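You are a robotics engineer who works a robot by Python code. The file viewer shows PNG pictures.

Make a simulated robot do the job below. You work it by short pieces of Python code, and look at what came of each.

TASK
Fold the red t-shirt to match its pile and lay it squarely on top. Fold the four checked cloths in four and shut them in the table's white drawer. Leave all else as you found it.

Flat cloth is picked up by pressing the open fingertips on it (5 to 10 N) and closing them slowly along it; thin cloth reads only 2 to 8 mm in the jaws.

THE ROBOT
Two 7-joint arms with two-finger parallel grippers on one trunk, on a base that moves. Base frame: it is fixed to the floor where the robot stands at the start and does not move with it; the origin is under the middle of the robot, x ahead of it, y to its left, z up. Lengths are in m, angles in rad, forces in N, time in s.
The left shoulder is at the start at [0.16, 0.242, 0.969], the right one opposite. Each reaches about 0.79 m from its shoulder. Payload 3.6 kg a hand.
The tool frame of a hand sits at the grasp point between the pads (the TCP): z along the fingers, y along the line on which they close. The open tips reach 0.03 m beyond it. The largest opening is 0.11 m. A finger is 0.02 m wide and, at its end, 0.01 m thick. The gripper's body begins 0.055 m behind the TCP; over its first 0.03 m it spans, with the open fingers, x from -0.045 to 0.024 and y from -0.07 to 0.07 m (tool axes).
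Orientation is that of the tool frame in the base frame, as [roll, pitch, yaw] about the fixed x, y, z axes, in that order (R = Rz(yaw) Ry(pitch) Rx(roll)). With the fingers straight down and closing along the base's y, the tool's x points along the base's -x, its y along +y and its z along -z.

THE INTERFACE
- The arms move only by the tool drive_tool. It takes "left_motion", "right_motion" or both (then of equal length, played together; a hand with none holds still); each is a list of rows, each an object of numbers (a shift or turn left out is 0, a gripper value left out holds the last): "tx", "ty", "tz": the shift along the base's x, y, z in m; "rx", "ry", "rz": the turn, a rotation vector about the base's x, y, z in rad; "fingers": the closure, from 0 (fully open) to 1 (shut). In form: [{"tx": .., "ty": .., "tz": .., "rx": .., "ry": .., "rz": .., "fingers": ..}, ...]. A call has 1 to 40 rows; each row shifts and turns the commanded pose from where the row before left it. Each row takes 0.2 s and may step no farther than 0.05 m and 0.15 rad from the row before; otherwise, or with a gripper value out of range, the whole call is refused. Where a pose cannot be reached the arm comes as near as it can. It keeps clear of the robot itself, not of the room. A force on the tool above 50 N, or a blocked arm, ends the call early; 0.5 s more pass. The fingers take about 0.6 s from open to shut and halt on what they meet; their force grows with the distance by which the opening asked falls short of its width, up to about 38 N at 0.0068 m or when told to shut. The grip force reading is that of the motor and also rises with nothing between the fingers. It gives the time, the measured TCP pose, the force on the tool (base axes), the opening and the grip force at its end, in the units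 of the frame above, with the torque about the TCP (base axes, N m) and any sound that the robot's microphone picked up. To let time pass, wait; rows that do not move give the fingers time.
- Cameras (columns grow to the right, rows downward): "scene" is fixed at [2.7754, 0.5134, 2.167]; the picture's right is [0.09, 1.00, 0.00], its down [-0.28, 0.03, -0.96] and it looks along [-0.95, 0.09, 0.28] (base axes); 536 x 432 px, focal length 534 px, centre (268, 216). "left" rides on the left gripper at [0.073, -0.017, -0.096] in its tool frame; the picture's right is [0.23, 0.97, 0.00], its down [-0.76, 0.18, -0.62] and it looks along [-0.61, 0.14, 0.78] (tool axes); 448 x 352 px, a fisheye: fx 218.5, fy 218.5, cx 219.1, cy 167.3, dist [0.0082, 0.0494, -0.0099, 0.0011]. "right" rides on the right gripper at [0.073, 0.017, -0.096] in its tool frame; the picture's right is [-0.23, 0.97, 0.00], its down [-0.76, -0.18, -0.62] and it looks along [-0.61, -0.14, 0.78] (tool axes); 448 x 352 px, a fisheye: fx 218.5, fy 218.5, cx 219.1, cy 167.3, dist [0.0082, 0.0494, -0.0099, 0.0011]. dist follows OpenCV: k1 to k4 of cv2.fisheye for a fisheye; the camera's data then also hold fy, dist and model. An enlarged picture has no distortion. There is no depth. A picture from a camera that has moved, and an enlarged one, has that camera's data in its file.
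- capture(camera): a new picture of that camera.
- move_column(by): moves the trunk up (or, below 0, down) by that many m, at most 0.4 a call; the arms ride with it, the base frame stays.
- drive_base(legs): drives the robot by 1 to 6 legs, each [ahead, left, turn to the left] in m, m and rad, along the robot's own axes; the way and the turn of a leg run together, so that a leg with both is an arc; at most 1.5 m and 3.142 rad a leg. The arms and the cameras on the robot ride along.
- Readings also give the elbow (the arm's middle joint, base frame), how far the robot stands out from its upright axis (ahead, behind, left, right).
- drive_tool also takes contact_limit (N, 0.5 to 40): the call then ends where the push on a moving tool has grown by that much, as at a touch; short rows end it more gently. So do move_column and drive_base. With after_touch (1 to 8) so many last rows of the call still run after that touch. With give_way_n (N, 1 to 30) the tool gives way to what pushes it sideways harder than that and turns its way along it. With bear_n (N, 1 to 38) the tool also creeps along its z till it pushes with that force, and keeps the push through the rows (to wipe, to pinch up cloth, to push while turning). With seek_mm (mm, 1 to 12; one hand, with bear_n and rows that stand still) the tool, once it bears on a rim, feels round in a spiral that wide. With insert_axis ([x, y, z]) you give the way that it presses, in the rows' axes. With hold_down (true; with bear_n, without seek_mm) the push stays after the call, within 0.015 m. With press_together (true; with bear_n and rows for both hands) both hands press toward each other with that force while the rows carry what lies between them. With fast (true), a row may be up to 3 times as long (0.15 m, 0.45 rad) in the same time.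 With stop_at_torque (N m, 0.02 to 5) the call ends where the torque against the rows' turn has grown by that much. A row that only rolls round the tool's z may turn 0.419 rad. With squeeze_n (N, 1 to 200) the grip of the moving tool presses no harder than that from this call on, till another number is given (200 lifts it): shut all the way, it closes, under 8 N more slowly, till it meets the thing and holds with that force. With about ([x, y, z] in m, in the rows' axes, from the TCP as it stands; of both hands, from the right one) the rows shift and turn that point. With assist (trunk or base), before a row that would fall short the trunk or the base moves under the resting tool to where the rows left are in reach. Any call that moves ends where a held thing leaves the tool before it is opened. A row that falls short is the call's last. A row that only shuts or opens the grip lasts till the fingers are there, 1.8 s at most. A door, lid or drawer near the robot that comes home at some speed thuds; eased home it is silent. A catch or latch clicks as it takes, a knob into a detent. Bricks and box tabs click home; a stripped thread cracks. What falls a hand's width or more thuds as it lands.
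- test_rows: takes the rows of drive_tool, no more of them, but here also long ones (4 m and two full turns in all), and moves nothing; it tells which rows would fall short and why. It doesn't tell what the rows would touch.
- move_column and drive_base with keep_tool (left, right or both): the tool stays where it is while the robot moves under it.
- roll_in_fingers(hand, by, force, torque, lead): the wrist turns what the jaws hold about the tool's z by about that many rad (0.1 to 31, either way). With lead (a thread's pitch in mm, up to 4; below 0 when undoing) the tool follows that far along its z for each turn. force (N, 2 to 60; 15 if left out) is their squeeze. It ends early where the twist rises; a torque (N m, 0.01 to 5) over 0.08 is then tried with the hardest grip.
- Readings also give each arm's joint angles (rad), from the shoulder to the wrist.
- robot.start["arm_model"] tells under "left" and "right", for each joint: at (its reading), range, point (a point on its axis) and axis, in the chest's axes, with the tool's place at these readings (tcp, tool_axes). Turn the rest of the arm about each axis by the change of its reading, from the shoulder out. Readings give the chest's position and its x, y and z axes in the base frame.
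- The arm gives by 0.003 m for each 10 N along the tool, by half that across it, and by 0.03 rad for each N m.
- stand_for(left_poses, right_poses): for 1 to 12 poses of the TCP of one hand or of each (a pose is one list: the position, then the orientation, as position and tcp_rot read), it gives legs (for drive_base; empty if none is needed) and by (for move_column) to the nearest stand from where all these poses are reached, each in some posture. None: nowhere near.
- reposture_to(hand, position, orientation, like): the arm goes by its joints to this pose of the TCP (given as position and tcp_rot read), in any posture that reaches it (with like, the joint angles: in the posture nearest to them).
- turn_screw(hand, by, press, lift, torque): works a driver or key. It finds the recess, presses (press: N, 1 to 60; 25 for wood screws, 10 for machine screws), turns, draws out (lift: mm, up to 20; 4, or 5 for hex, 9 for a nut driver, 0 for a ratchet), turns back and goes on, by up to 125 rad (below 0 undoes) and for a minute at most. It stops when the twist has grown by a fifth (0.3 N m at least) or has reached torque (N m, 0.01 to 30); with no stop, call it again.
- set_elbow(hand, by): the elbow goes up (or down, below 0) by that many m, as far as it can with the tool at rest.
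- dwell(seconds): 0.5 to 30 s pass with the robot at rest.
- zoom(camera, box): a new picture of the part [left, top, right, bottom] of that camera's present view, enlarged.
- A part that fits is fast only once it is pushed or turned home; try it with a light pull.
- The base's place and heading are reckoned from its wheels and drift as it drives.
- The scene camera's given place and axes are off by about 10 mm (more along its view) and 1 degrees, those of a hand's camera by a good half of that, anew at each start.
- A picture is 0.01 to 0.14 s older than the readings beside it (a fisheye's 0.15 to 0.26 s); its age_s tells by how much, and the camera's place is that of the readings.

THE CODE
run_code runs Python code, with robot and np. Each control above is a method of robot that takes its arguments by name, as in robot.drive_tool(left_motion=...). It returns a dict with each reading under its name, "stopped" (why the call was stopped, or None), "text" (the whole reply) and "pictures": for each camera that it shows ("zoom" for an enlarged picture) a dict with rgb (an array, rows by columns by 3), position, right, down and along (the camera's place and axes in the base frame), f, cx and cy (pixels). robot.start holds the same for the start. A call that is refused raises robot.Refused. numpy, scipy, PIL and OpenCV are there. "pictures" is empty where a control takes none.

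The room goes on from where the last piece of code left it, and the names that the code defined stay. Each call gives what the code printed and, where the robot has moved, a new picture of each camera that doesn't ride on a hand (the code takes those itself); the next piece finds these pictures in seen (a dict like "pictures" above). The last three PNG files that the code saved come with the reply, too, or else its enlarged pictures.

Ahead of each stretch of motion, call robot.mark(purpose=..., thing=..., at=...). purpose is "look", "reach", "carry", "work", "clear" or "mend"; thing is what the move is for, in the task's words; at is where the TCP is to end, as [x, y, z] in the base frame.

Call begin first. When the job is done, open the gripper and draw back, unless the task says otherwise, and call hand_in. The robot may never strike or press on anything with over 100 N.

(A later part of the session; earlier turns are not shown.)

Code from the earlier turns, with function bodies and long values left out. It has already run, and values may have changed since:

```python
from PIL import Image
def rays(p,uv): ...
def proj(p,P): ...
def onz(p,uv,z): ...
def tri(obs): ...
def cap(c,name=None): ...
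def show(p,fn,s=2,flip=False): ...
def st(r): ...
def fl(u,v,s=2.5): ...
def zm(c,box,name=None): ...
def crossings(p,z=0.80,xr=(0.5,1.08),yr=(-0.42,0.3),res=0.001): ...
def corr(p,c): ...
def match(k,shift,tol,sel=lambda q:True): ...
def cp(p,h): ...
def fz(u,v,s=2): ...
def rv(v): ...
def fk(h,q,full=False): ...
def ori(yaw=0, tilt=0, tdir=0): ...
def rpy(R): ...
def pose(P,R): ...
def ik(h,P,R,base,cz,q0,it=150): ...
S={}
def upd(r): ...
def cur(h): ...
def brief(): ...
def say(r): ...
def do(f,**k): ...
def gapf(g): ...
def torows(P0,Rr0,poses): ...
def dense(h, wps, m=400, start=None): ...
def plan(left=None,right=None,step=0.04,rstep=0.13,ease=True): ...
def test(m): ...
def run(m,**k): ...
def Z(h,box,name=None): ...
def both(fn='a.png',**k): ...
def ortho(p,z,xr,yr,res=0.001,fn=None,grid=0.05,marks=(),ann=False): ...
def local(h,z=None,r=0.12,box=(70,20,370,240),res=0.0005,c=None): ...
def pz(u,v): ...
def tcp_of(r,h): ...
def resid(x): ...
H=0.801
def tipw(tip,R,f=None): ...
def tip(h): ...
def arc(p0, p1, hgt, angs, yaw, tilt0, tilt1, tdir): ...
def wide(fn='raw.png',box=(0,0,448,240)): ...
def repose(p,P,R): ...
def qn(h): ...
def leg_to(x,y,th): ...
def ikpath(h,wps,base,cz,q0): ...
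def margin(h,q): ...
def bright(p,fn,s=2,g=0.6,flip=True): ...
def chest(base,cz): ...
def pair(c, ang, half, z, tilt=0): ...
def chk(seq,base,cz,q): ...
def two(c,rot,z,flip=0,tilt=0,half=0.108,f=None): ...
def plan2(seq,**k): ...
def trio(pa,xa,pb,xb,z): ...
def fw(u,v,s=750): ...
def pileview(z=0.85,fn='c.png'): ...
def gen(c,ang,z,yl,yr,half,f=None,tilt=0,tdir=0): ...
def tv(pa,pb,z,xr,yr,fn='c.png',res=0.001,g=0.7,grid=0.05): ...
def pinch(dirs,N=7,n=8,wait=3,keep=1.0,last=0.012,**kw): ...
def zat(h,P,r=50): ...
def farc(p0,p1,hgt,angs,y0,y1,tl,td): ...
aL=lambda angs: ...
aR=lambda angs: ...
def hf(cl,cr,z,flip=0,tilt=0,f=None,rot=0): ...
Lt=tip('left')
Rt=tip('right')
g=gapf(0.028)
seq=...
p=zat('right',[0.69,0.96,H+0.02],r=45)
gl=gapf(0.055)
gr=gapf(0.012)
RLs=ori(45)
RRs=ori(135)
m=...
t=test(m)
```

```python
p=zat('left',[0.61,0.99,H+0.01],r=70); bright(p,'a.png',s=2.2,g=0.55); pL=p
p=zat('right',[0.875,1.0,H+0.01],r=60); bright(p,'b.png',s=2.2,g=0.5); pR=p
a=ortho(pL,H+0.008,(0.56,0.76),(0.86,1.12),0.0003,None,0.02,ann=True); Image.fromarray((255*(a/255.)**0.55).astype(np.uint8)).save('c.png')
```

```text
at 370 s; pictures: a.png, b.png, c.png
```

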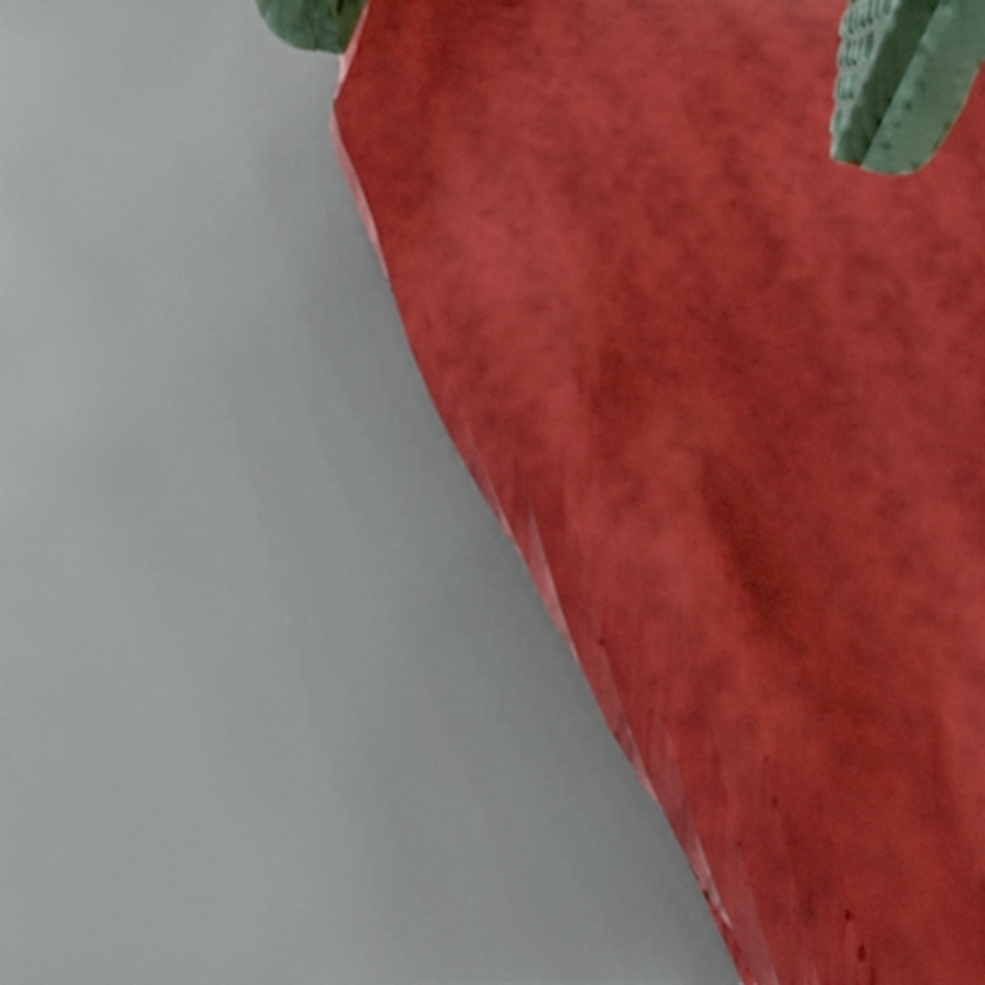

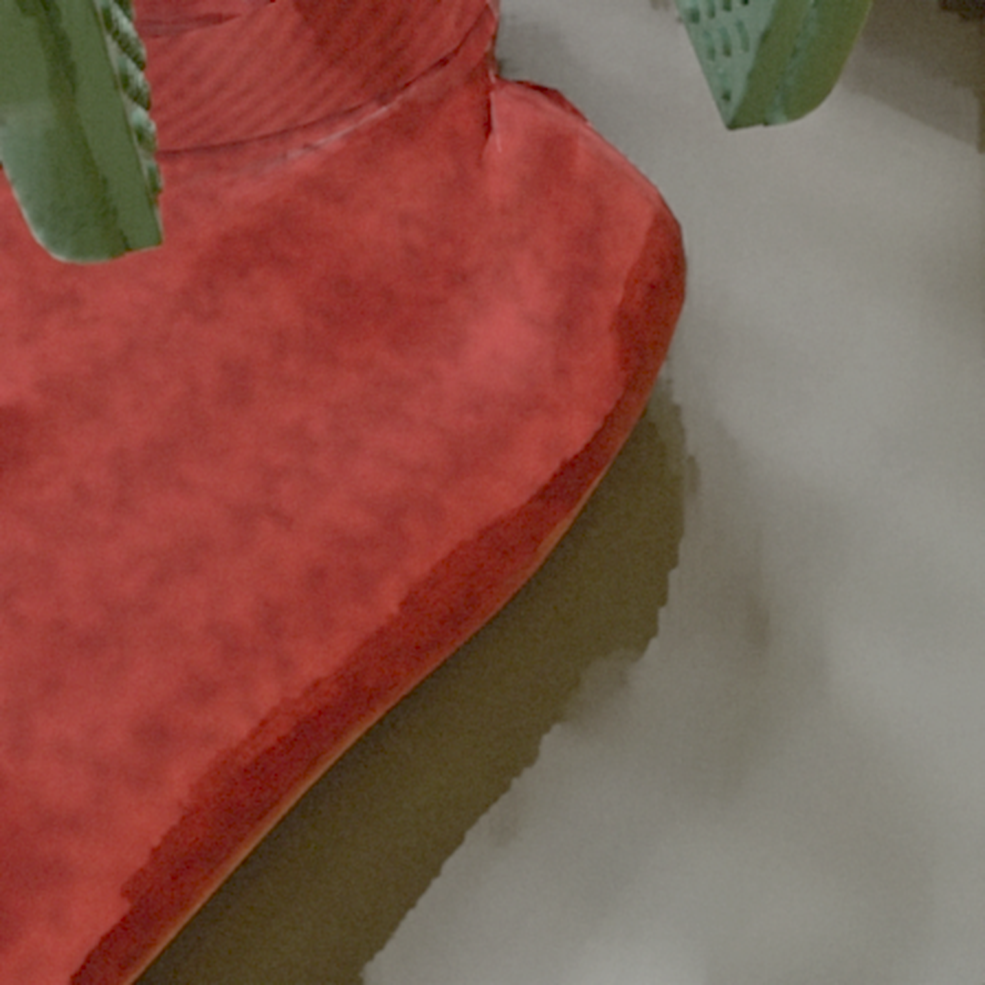

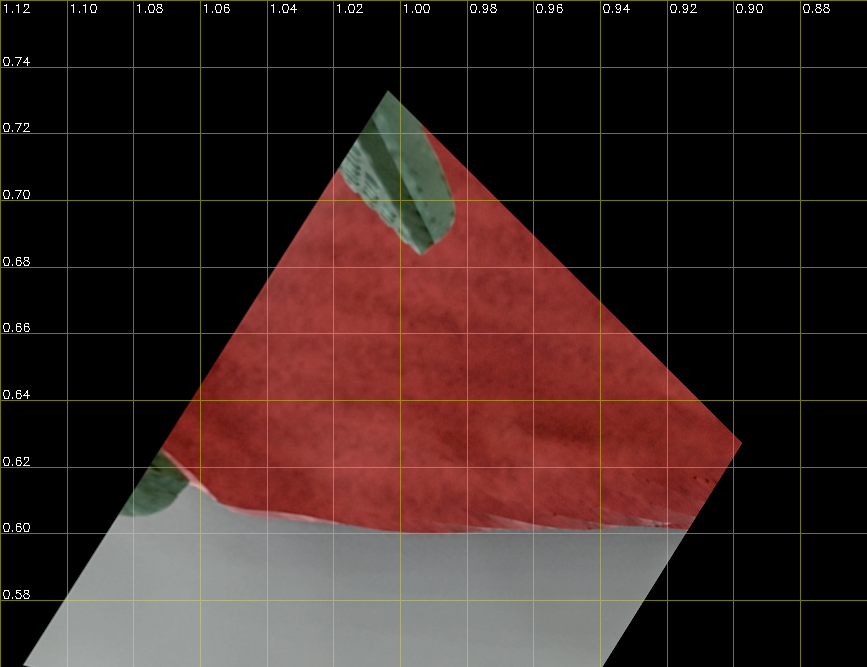

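```python
pa2=Z('left',(0,0,448,20)); pb2=Z('right',(0,0,448,20))
pa3=Z('left',(0,0,200,10)); pb3=Z('right',(248,0,448,10))
Image.fromarray(np.hstack([pa2['rgb'][::-1,::-1],pb2['rgb'][::-1,::-1]])).resize((1500,750),Image.LANCZOS).save('raw.png')
tv(pa2,pb2,H+0.012,(0.5,0.95),(0.6,1.12),'c.png',res=0.0007)
tv(pa3,pb3,H+0.012,(0.5,0.95),(0.6,1.12),'b.png',res=0.0007)
```

```text
at 370 s; pictures: raw.png, c.png, b.png
```

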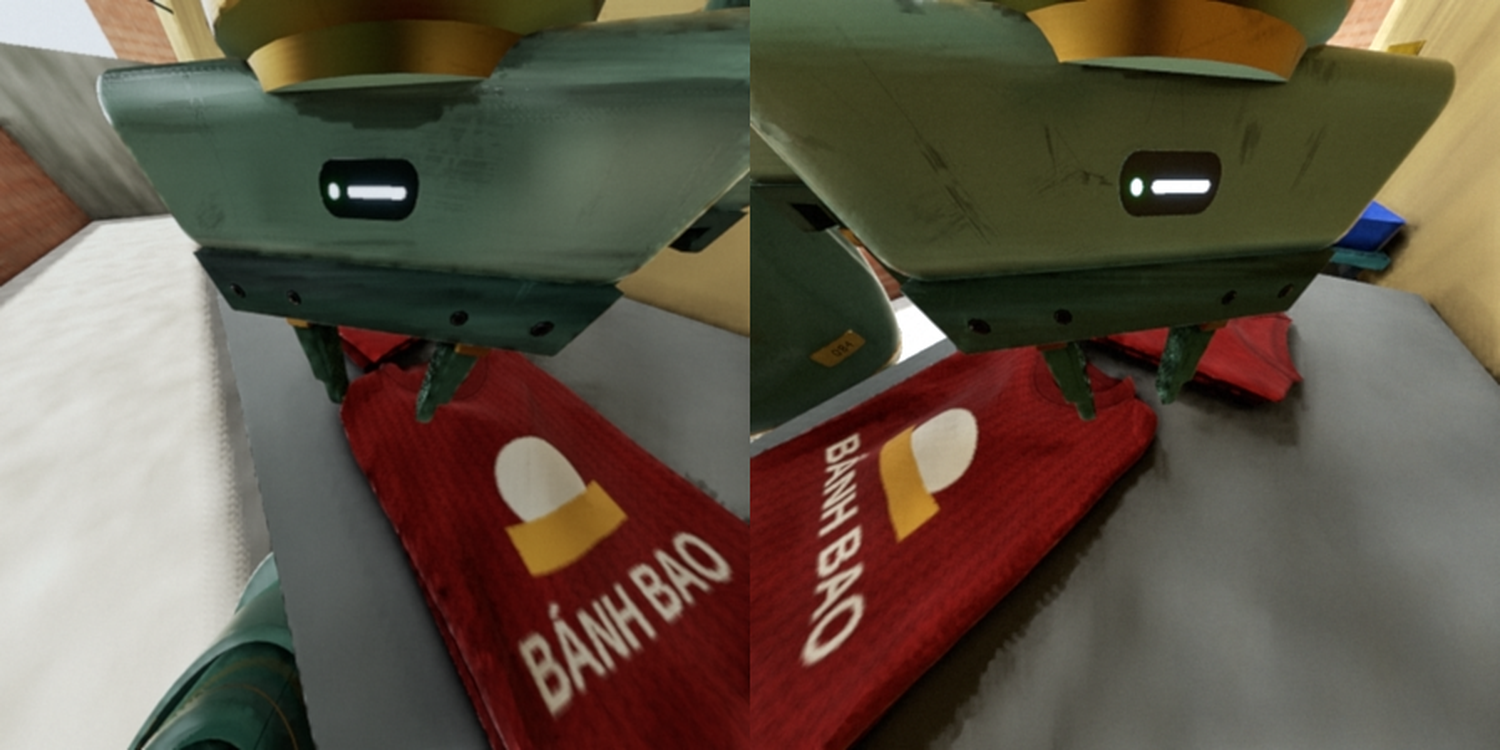

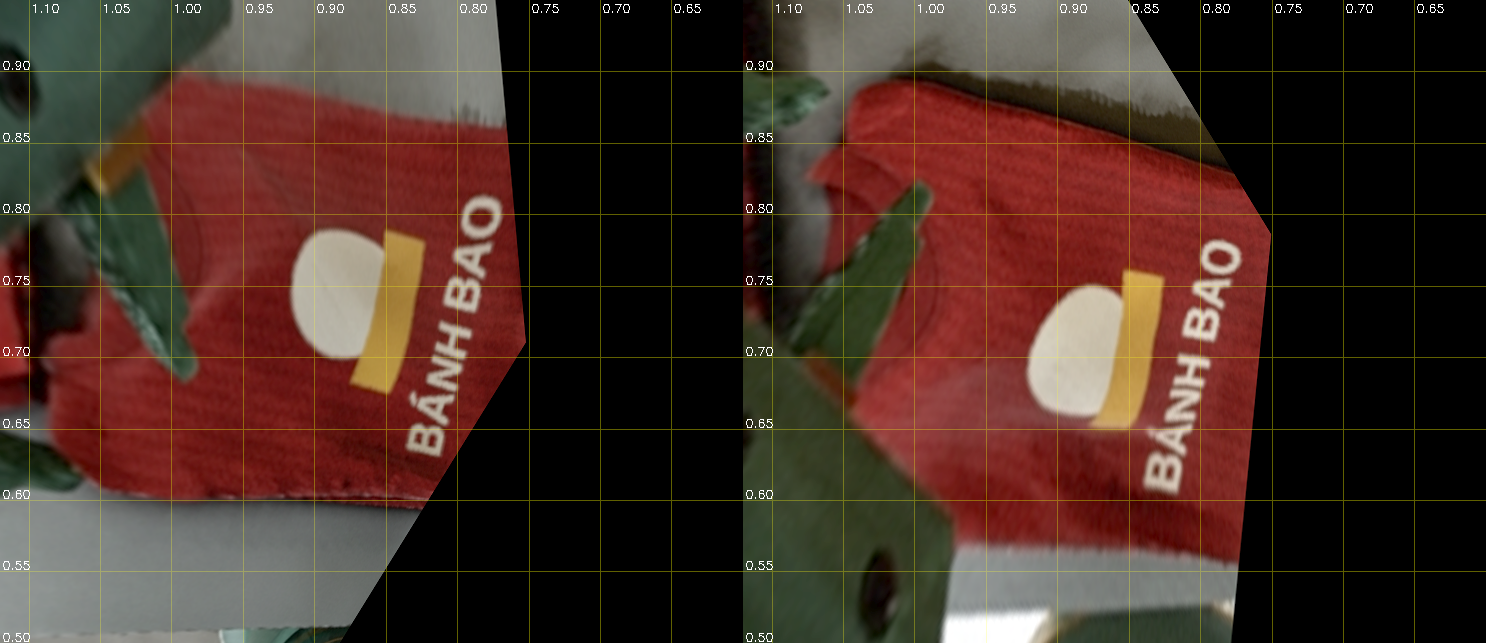

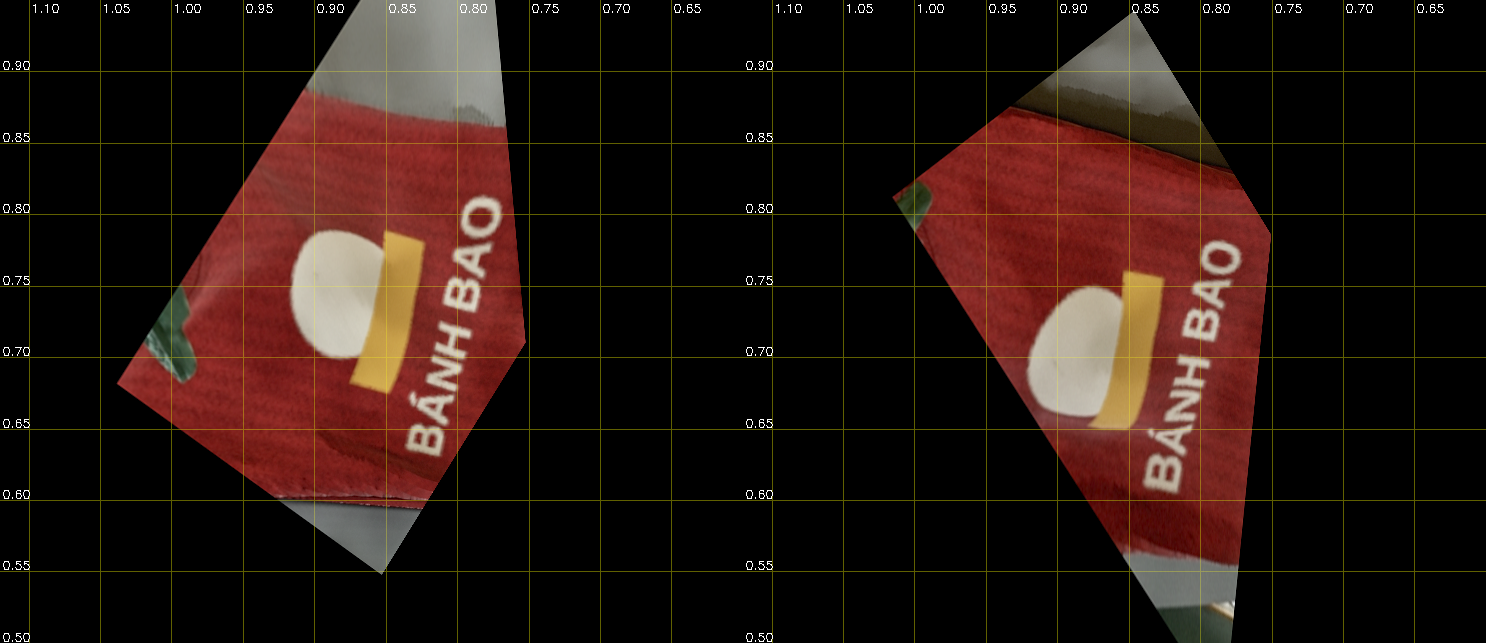

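```python
robot.mark(purpose='reach',thing='folded red t-shirt, both corners of the collar end',at=[0.86,0.99,0.84])
m=plan(left=[tipw([0.615,1.0,H+0.085],ori(78),gapf(0.07))],right=[tipw([0.885,0.985,H+0.10],ori(185),gapf(0.07))])
t=test(m)
if 'every row' in t['text']:
    run(m); brief()
    pa,pb=wide()
    tv(pa,pb,H+0.01,(0.5,0.95),(0.6,1.15),'c.png',res=0.0007)
```

```text
8 rows: every row is in reach
left joints allow a turn about the tool's z of: [6.283, -0.873] | right joints allow a turn about the tool's z of: [2.443, -3.665]
left [0.6159 1.     0.9161] z [-0.  0. -1.] yaw 78.1 F [0.3, 0.0, 0.2] gap 0.0701 grip 0.1 q [ 2.29  0.17 -2.01  1.99  2.26 -1.27  2.8 ] el [0.47 1.22 1.23]
right [0.8852 0.9853 0.9312] z [-0. -0. -1.] yaw -175.0 F [-0.1, 0.1, -0.4] gap 0.0685 grip 0.1 q [ 1.96  0.37 -1.76  1.2  -1.96  1.81  0.69] el [0.79 0.71 1.14]
t 371.8 base [0.2772, 0.7871, 0.541] chest [0.3507, 0.831, 1.1031] stopped None
at 372 s; pictures: scene, raw.png, c.png
```

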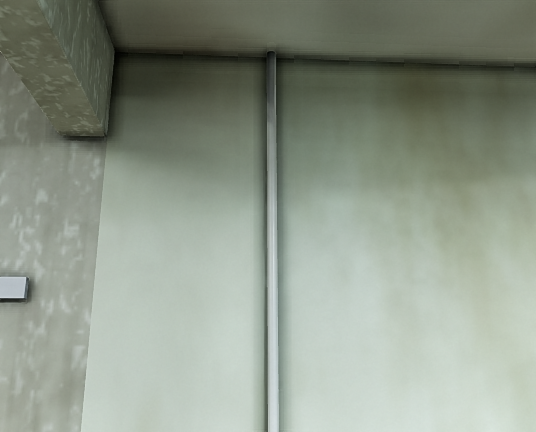

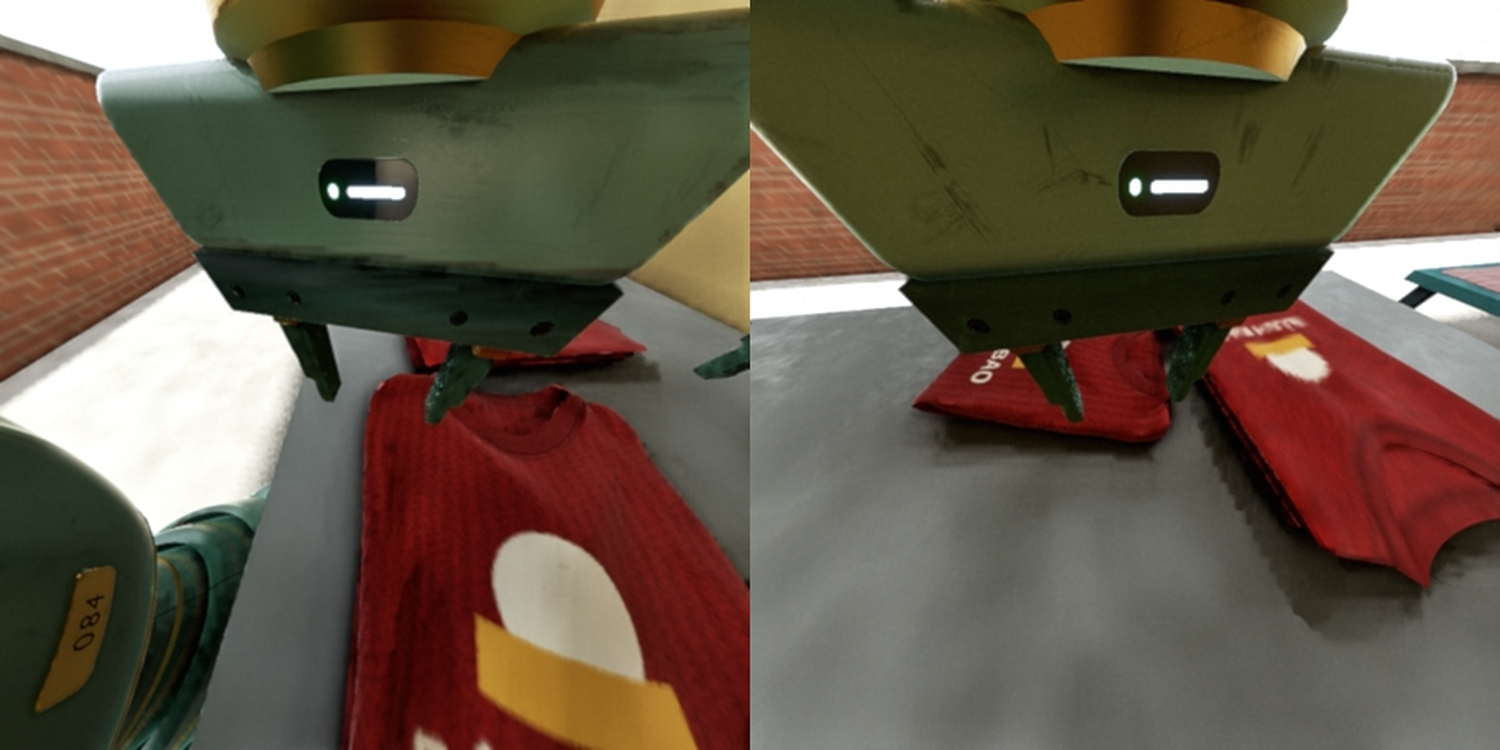

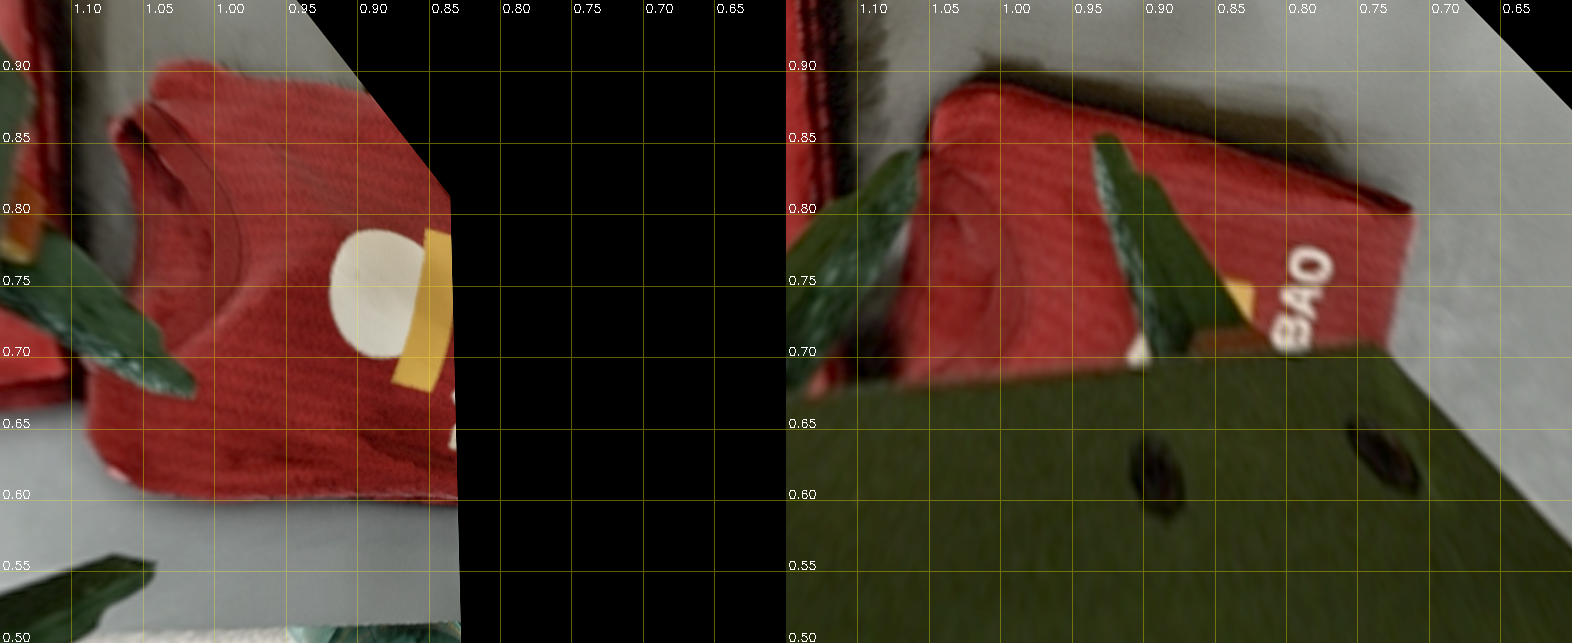

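```python
p=zat('right',[0.88,0.98,H+0.01],r=55); bright(p,'a.png',s=2.4,g=0.42); pR=p
p=zat('left',[0.61,1.03,H+0.01],r=45); bright(p,'b.png',s=2.2,g=0.5); pL=p
print(pR['position'],pL['position'])
```

```text
[0.95614524 0.97028703 1.02380022] [0.61425964 0.92745121 1.0094955 ]
at 372 s; pictures: a.png, b.png
```

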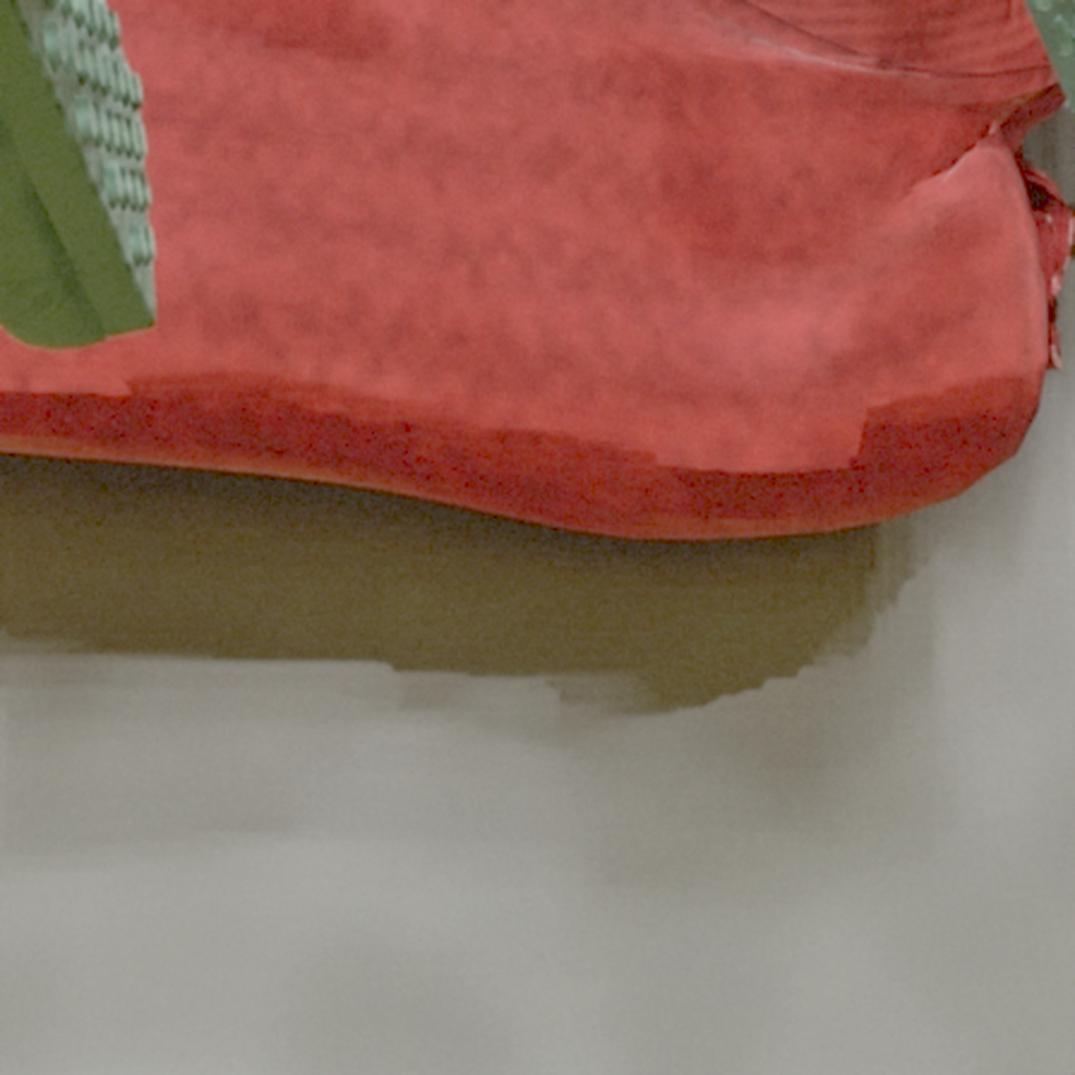

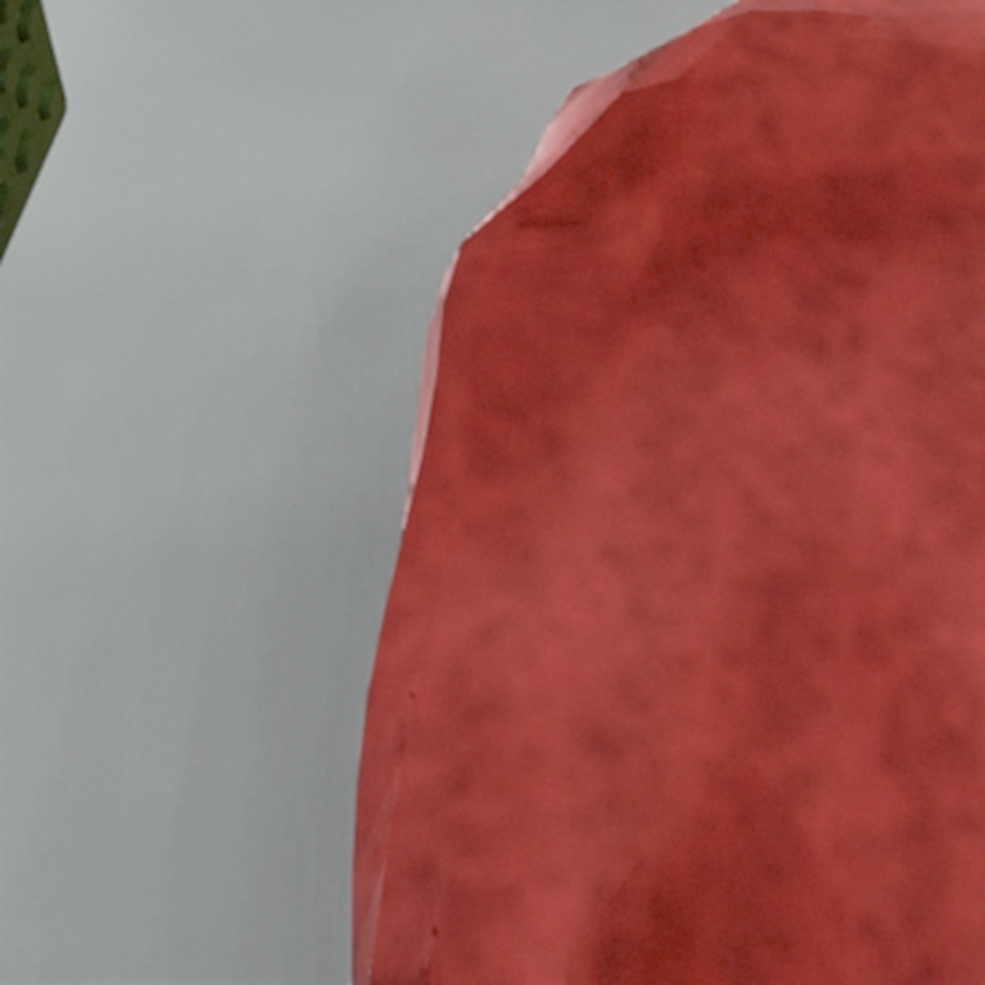

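```python
uL=np.array([np.cos(np.radians(-12)),np.sin(np.radians(-12)),0]); U={'left':uL,'right':-uL}; TD={'left':-12,'right':168}; YW={'left':78,'right':258}
def side(h,inner,tilt,g):
    # pose with the inner finger's pad edge at the point `inner`
    R=ori(YW[h],tilt,TD[h]); y=R[:,1]*np.sign(R[:,1]@U[h])
    return (np.array(inner,float)-y*g/2-0.03*R[:,2],R,gapf(g))
def inner_of(h):
    P,R=cur(h); y=R[:,1]*np.sign(R[:,1]@U[h]); return P+0.03*R[:,2]+y*S[h+'_finger_gap']/2
m=plan(left=[side('left',[0.666,1.018,H+0.075],8,0.07),side('left',[0.666,1.018,H+0.045],8,0.07)],right=[side('right',[0.826,1.012,H+0.085],8,0.075),side('right',[0.824,1.018,H+0.048],8,0.075)])
t=test(m)
if 'every row' in t['text']:
    run(m); brief()
    pa,pb=both('a.png',z=H+0.014,r=0.1)
```

```text
12 rows: every row is in reach
left joints allow a turn about the tool's z of: [6.109, -0.175] | right joints allow a turn about the tool's z of: [3.665, -2.269]
left [0.6275 1.0263 0.871 ] z [ 0.13 -0.03 -0.99] yaw 78.0 F [0.2, 0.3, 0.4] gap 0.0701 grip 0.2 q [ 2.19  0.26 -2.09  2.05  1.92 -1.12  2.85] el [0.46 1.25 1.2 ]
right [0.8639 1.009  0.873 ] z [-0.14  0.03 -0.99] yaw -102.2 F [0.0, -0.3, -0.6] gap 0.0744 grip 0.1 q [ 1.85  0.3  -1.8   1.08 -1.79  1.68 -0.59] el [0.79 0.74 1.11]
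t 374.8 base [0.2772, 0.787, 0.541] chest [0.3504, 0.8311, 1.1032] stopped None
at 375 s; pictures: scene, a.png, raw.png
```

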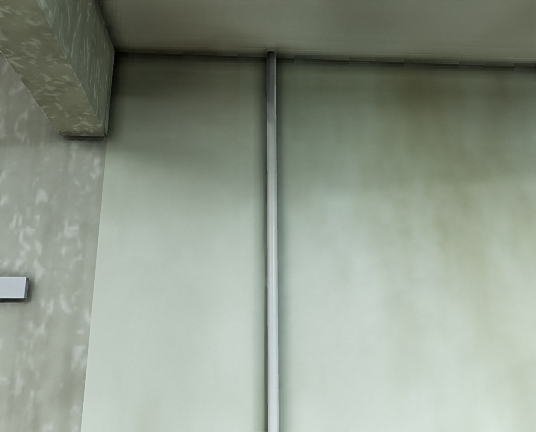

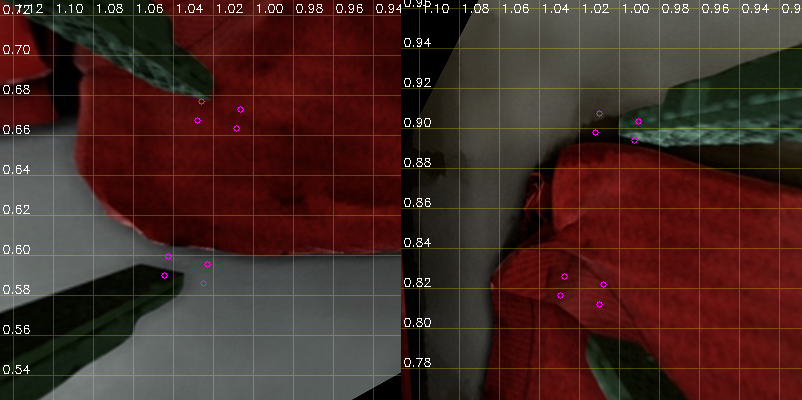

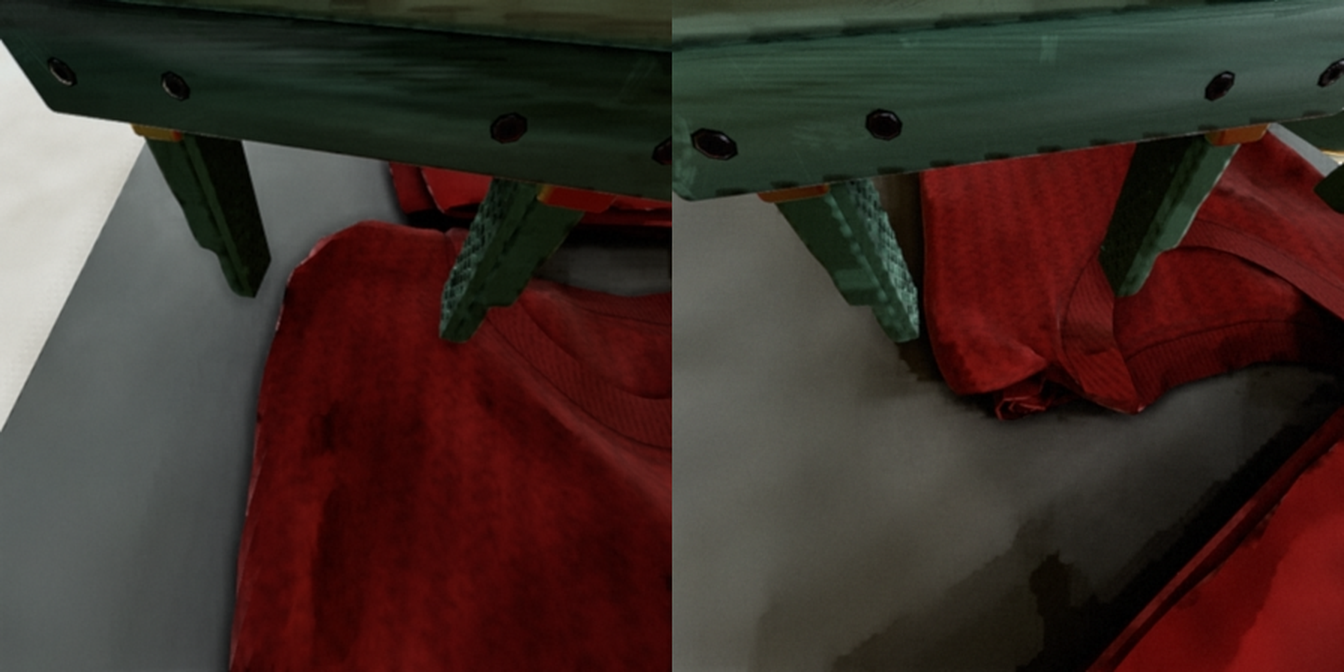

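```python
m=plan(left=[side('left',[0.664,1.018,H+0.018],8,0.07)],right=[side('right',[0.828,1.017,H+0.021],8,0.075)],step=0.02)
run(m)
r=do('drive_tool',left_motion=[{}]*4,right_motion=[{}]*4,bear_n=5)
brief()
for h in('left','right'):
    P,R=cur(h); i_=inner_of(h); o_=2*tip(h)-i_
    print(h,'inner',i_.round(4),'outer',o_.round(4),[ (k,S[k]) for k in S if k.startswith(h) and 'torque' in k])
pa,pb=both('a.png',z=H+0.01,r=0.1)
```

```text
left joints allow a turn about the tool's z of: [6.109, -0.175] | right joints allow a turn about the tool's z of: [3.665, -2.269]
left joints allow a turn about the tool's z of: [5.934, -0.175] | right joints allow a turn about the tool's z of: [3.665, -2.269]
left [0.6268 1.0246 0.8391] z [ 0.14 -0.02 -0.99] yaw 77.8 F [0.6, 0.5, 1.2] gap 0.0701 grip 0.7 q [ 2.12  0.23 -2.13  2.04  1.79 -1.09  2.9 ] el [0.47 1.24 1.18]
right [0.8676 1.0086 0.841 ] z [-0.13  0.03 -0.99] yaw -101.8 F [0.6, -1.1, 4.6] gap 0.0742 grip 0.1 q [ 1.79  0.28 -1.81  1.03 -1.8   1.64 -0.61] el [0.78 0.74 1.09]
t 376.9 base [0.2772, 0.787, 0.541] chest [0.3502, 0.8308, 1.1032] stopped None
left inner [0.665  1.0166 0.8145] outer [0.5972 1.0312 0.8044] [('left_torque', [-0.05, 0.04, 0.01])]
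right inner [0.8276 1.0169 0.8164] outer [0.8995 1.0018 0.8062] [('right_torque', [0.02, -0.01, -0.02])]
at 377 s; pictures: scene, a.png, raw.png
```

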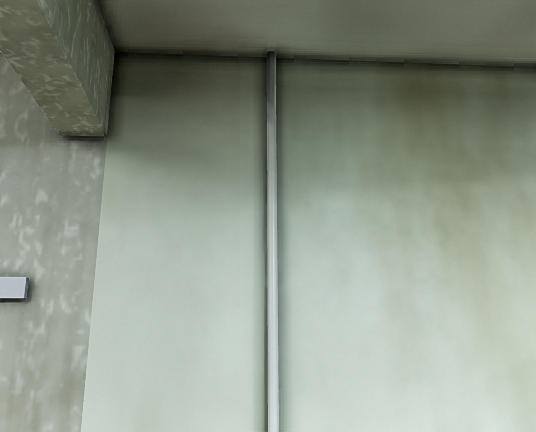

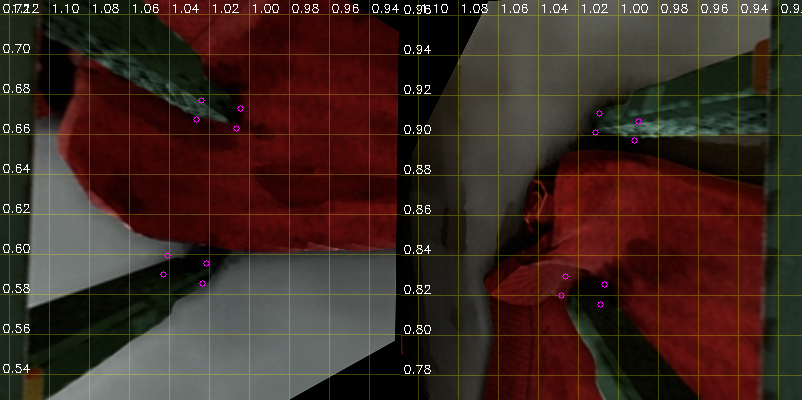

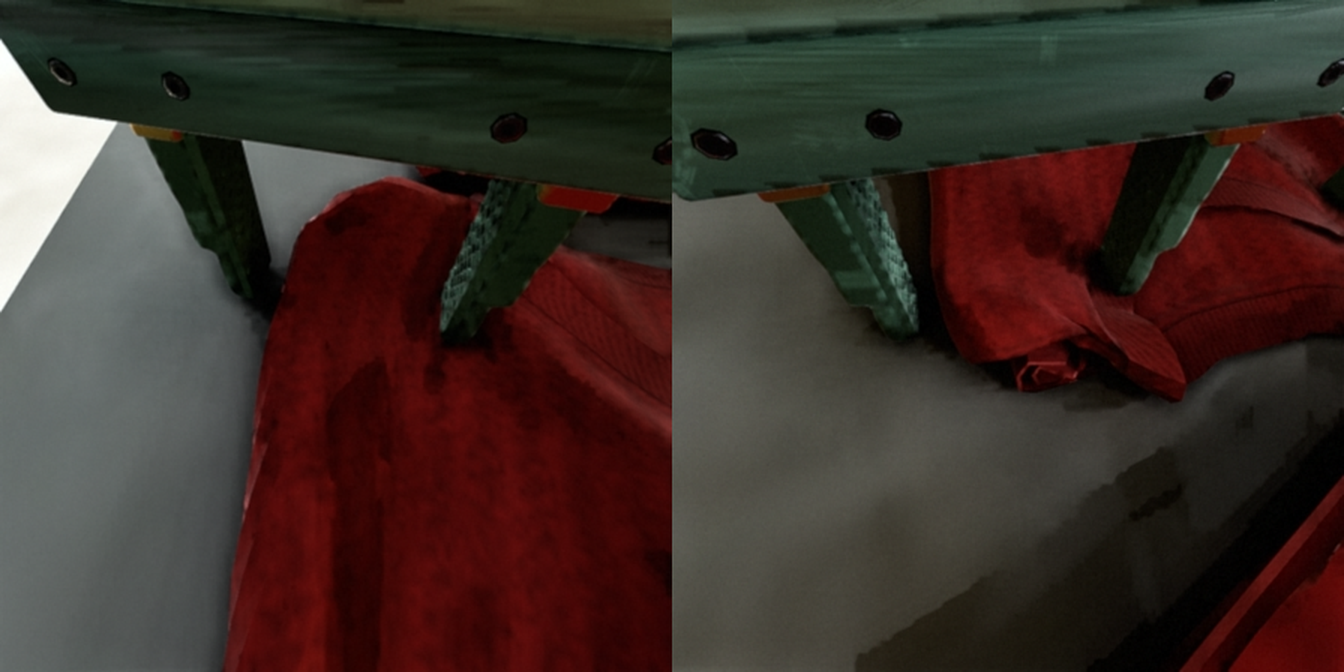

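```python
def scoop(hs,dz,n=10,gend=0.014,cap=24,slide=0.008,dh=0.010):
    mo={}
    for h in hs:
        i0=inner_of(h); g0=S[h+'_finger_gap']; poses=[]; gprev=g0
        t0=np.degrees(np.arccos(-cur(h)[1][2,2]))
        for k in range(1,n+1):
            g=g0+(gend-g0)*k/n
            tl=max(t0,min(cap,np.degrees(np.arcsin(min(1,dh/g)))))
            drop=max(0,dh-g*np.sin(np.radians(tl)))*0.5
            P,R,f=side(h,i0-U[h]*slide*k/n+[0,0,dz[h]*min(1,k/2)-drop],tl,g)
            poses.append((P,R,gapf(gprev))); gprev=g
        poses+=[(P,R,gapf(gend)),(P,R,gapf(0.006)),(P,R,1.0),(P,R,1.0)]
        mo[h+'_motion']=torows(*cur(h),poses)
    return mo
m=scoop(('left','right'),{'left':-0.002,'right':-0.0008})
t=test(m)
if 'every row' in t['text']:
    r=run(m); brief()
    pa,pb=both('a.png',z=H+0.015,r=0.1)
```

```text
14 rows: every row is in reach
left joints allow a turn about the tool's z of: [5.934, 0.0] | right joints allow a turn about the tool's z of: [3.84, -2.094] | stopped in row 11 (right hand): the held thing left the tool; the commanded pose is now the measured one
left [0.6388 1.0228 0.838 ] z [ 0.36 -0.08 -0.93] yaw 78.0 F [0.7, 0.0, 3.9] gap 0.0126 grip 6.4 q [ 1.31  0.44 -1.37  2.14  1.49 -1.85  3.  ] el [0.41 1.27 0.97]
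right [0.8533 1.0106 0.8426] z [-0.41  0.09 -0.91] yaw -102.5 F [-1.2, -0.5, 5.0] gap 0.0109 grip 22.9 q [ 1.72  0.23 -1.75  0.79 -1.63  1.81 -0.88] el [0.78 0.76 1.07]
t 380.5 base [0.2772, 0.7871, 0.541] chest [0.3497, 0.8306, 1.1039] stopped stopped in row 11 (right hand): the held thing left the tool; the commanded pose is now the measured one
at 381 s; pictures: scene, a.png, raw.png
```

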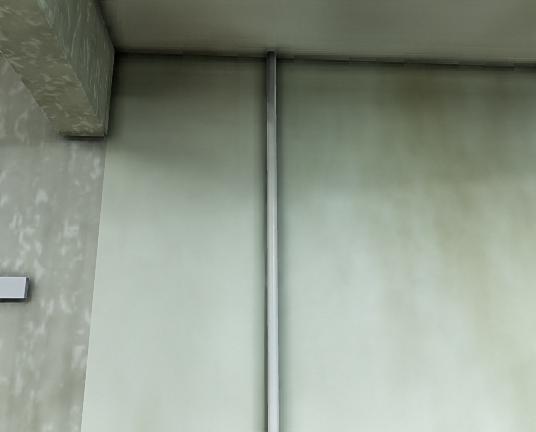

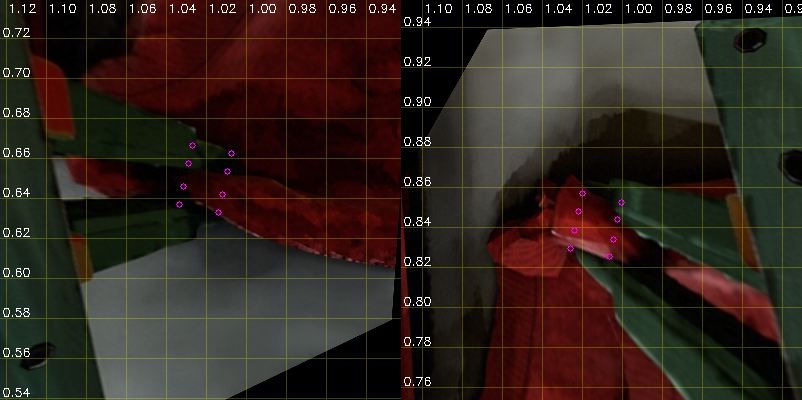

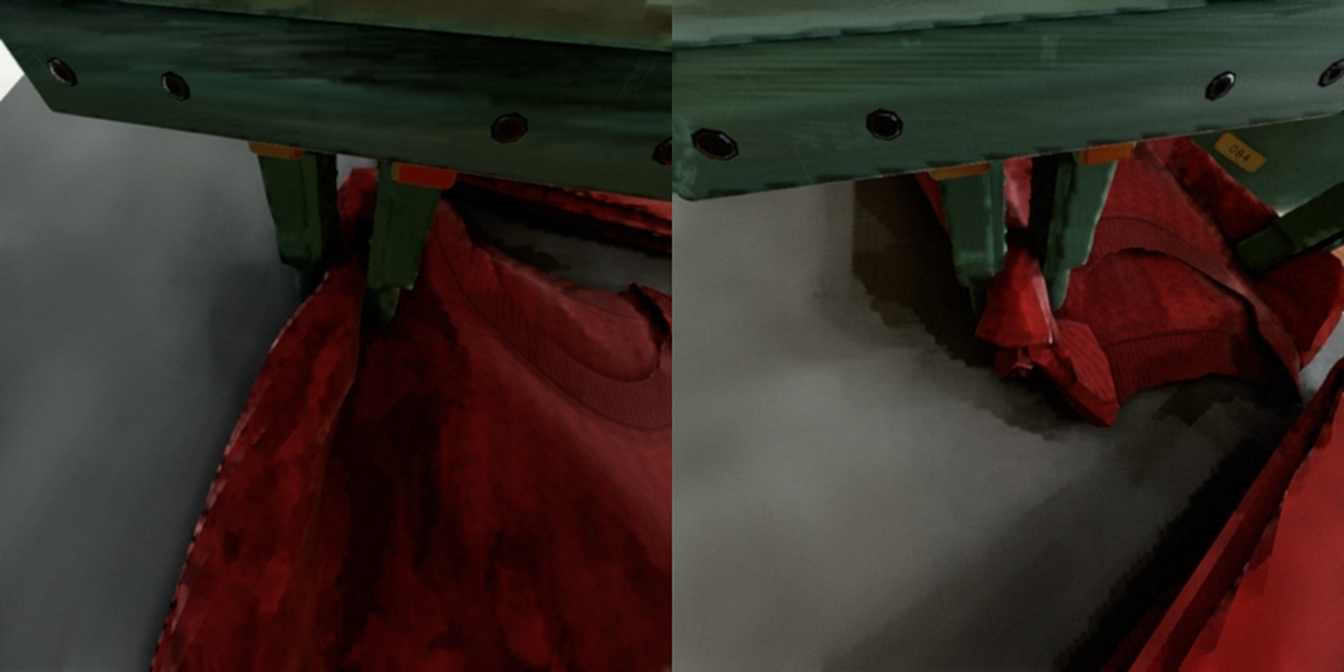

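```python
do('drive_tool',left_motion=[{'fingers':1.0},{}],right_motion=[{'fingers':1.0},{}])
brief()
robot.mark(purpose='carry',thing='folded red t-shirt, onto its pile',at=[1.0,1.13,0.88])
Lt=tip('left'); Rt=tip('right'); ax=np.array([np.cos(np.radians(78)),np.sin(np.radians(78)),0])
m=plan(left=[tipw(Lt+[0,0,0.03]-0.005*ax,ori(78,20,-12)),tipw(Lt+[0,0,0.10]-0.03*ax-0.003*uL,ori(78,14,-12))],right=[tipw(Rt+[0,0,0.03]-0.005*ax,ori(258,20,168)),tipw(Rt+[0,0,0.10]-0.03*ax+0.003*uL,ori(258,14,168))],step=0.025)
t=test(m)
if 'every row' in t['text']:
    run(m); brief()
    pa,pb=wide()
    p=zat('right',tip('right')+[-0.02,0.01,-0.03],r=75); bright(p,'b.png',s=2,g=0.5)
    p=zat('left',tip('left')+[0.0,-0.03,-0.04],r=75); bright(p,'a.png',s=2,g=0.5)
```

```text
left joints allow a turn about the tool's z of: [5.934, 0.0] | right joints allow a turn about the tool's z of: [3.84, -2.094]
left [0.6395 1.0231 0.8383] z [ 0.36 -0.08 -0.93] yaw 78.1 F [1.7, -0.3, 5.8] gap 0.0082 grip 19.7 q [ 1.31  0.44 -1.37  2.14  1.48 -1.85  3.  ] el [0.41 1.27 0.96]
right [0.8531 1.0108 0.8423] z [-0.42  0.09 -0.9 ] yaw -102.5 F [-2.4, -1.0, 5.6] gap 0.0098 grip 37.5 q [ 1.72  0.23 -1.76  0.78 -1.63  1.81 -0.88] el [0.78 0.76 1.07]
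t 386.2 base [0.2772, 0.787, 0.541] chest [0.3495, 0.8305, 1.104] stopped None
6 rows: left hand would fall short: row 2, 3, 4, 5 (row 2: joint 7 at its end (1 is at the shoulder); short by 0.021 m and 0.017 rad; another posture of the arm reaches the last pose; with assist the robot looks for a place from which the rows are in reach)
at 386 s; pictures: scene
```

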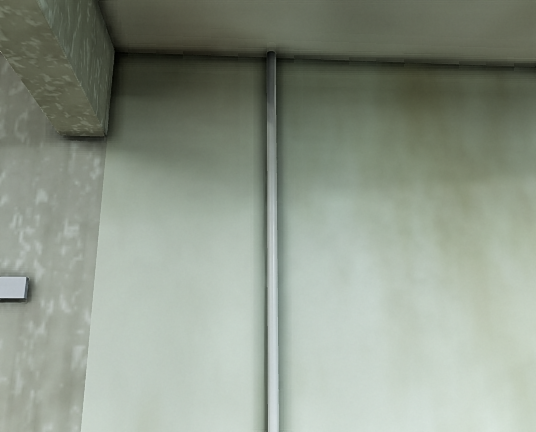

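```python
do('move_column',by=0.10); brief()
pa,pb=wide()
p=zat('right',tip('right')+[-0.02,0.01,-0.03],r=75); bright(p,'b.png',s=2,g=0.5)
p=zat('left',tip('left')+[0.0,-0.03,-0.04],r=75); bright(p,'a.png',s=2,g=0.5)
```

```text
right hand out of reach, approached as far as the arm can: row 1
left [0.6403 1.0234 0.9012] z [ 0.36 -0.08 -0.93] yaw 78.1 F [2.5, 0.1, -0.2] gap 0.0074 grip 16.2 q [ 1.26  0.44 -1.37  2.06  1.48 -1.79  2.9 ] el [0.39 1.26 1.04]
right [0.855  1.0111 0.904 ] z [-0.41  0.09 -0.91] yaw -102.2 F [-1.5, 0.2, -1.0] gap 0.0093 grip 35.4 q [ 1.63  0.05 -1.78  0.41 -1.65  1.93 -1.12] el [0.73 0.79 1.13]
t 387.6 base [0.2772, 0.787, 0.541] chest [0.3303, 0.8186, 1.1689] stopped None
at 388 s; pictures: scene, raw.png, b.png, a.png
```

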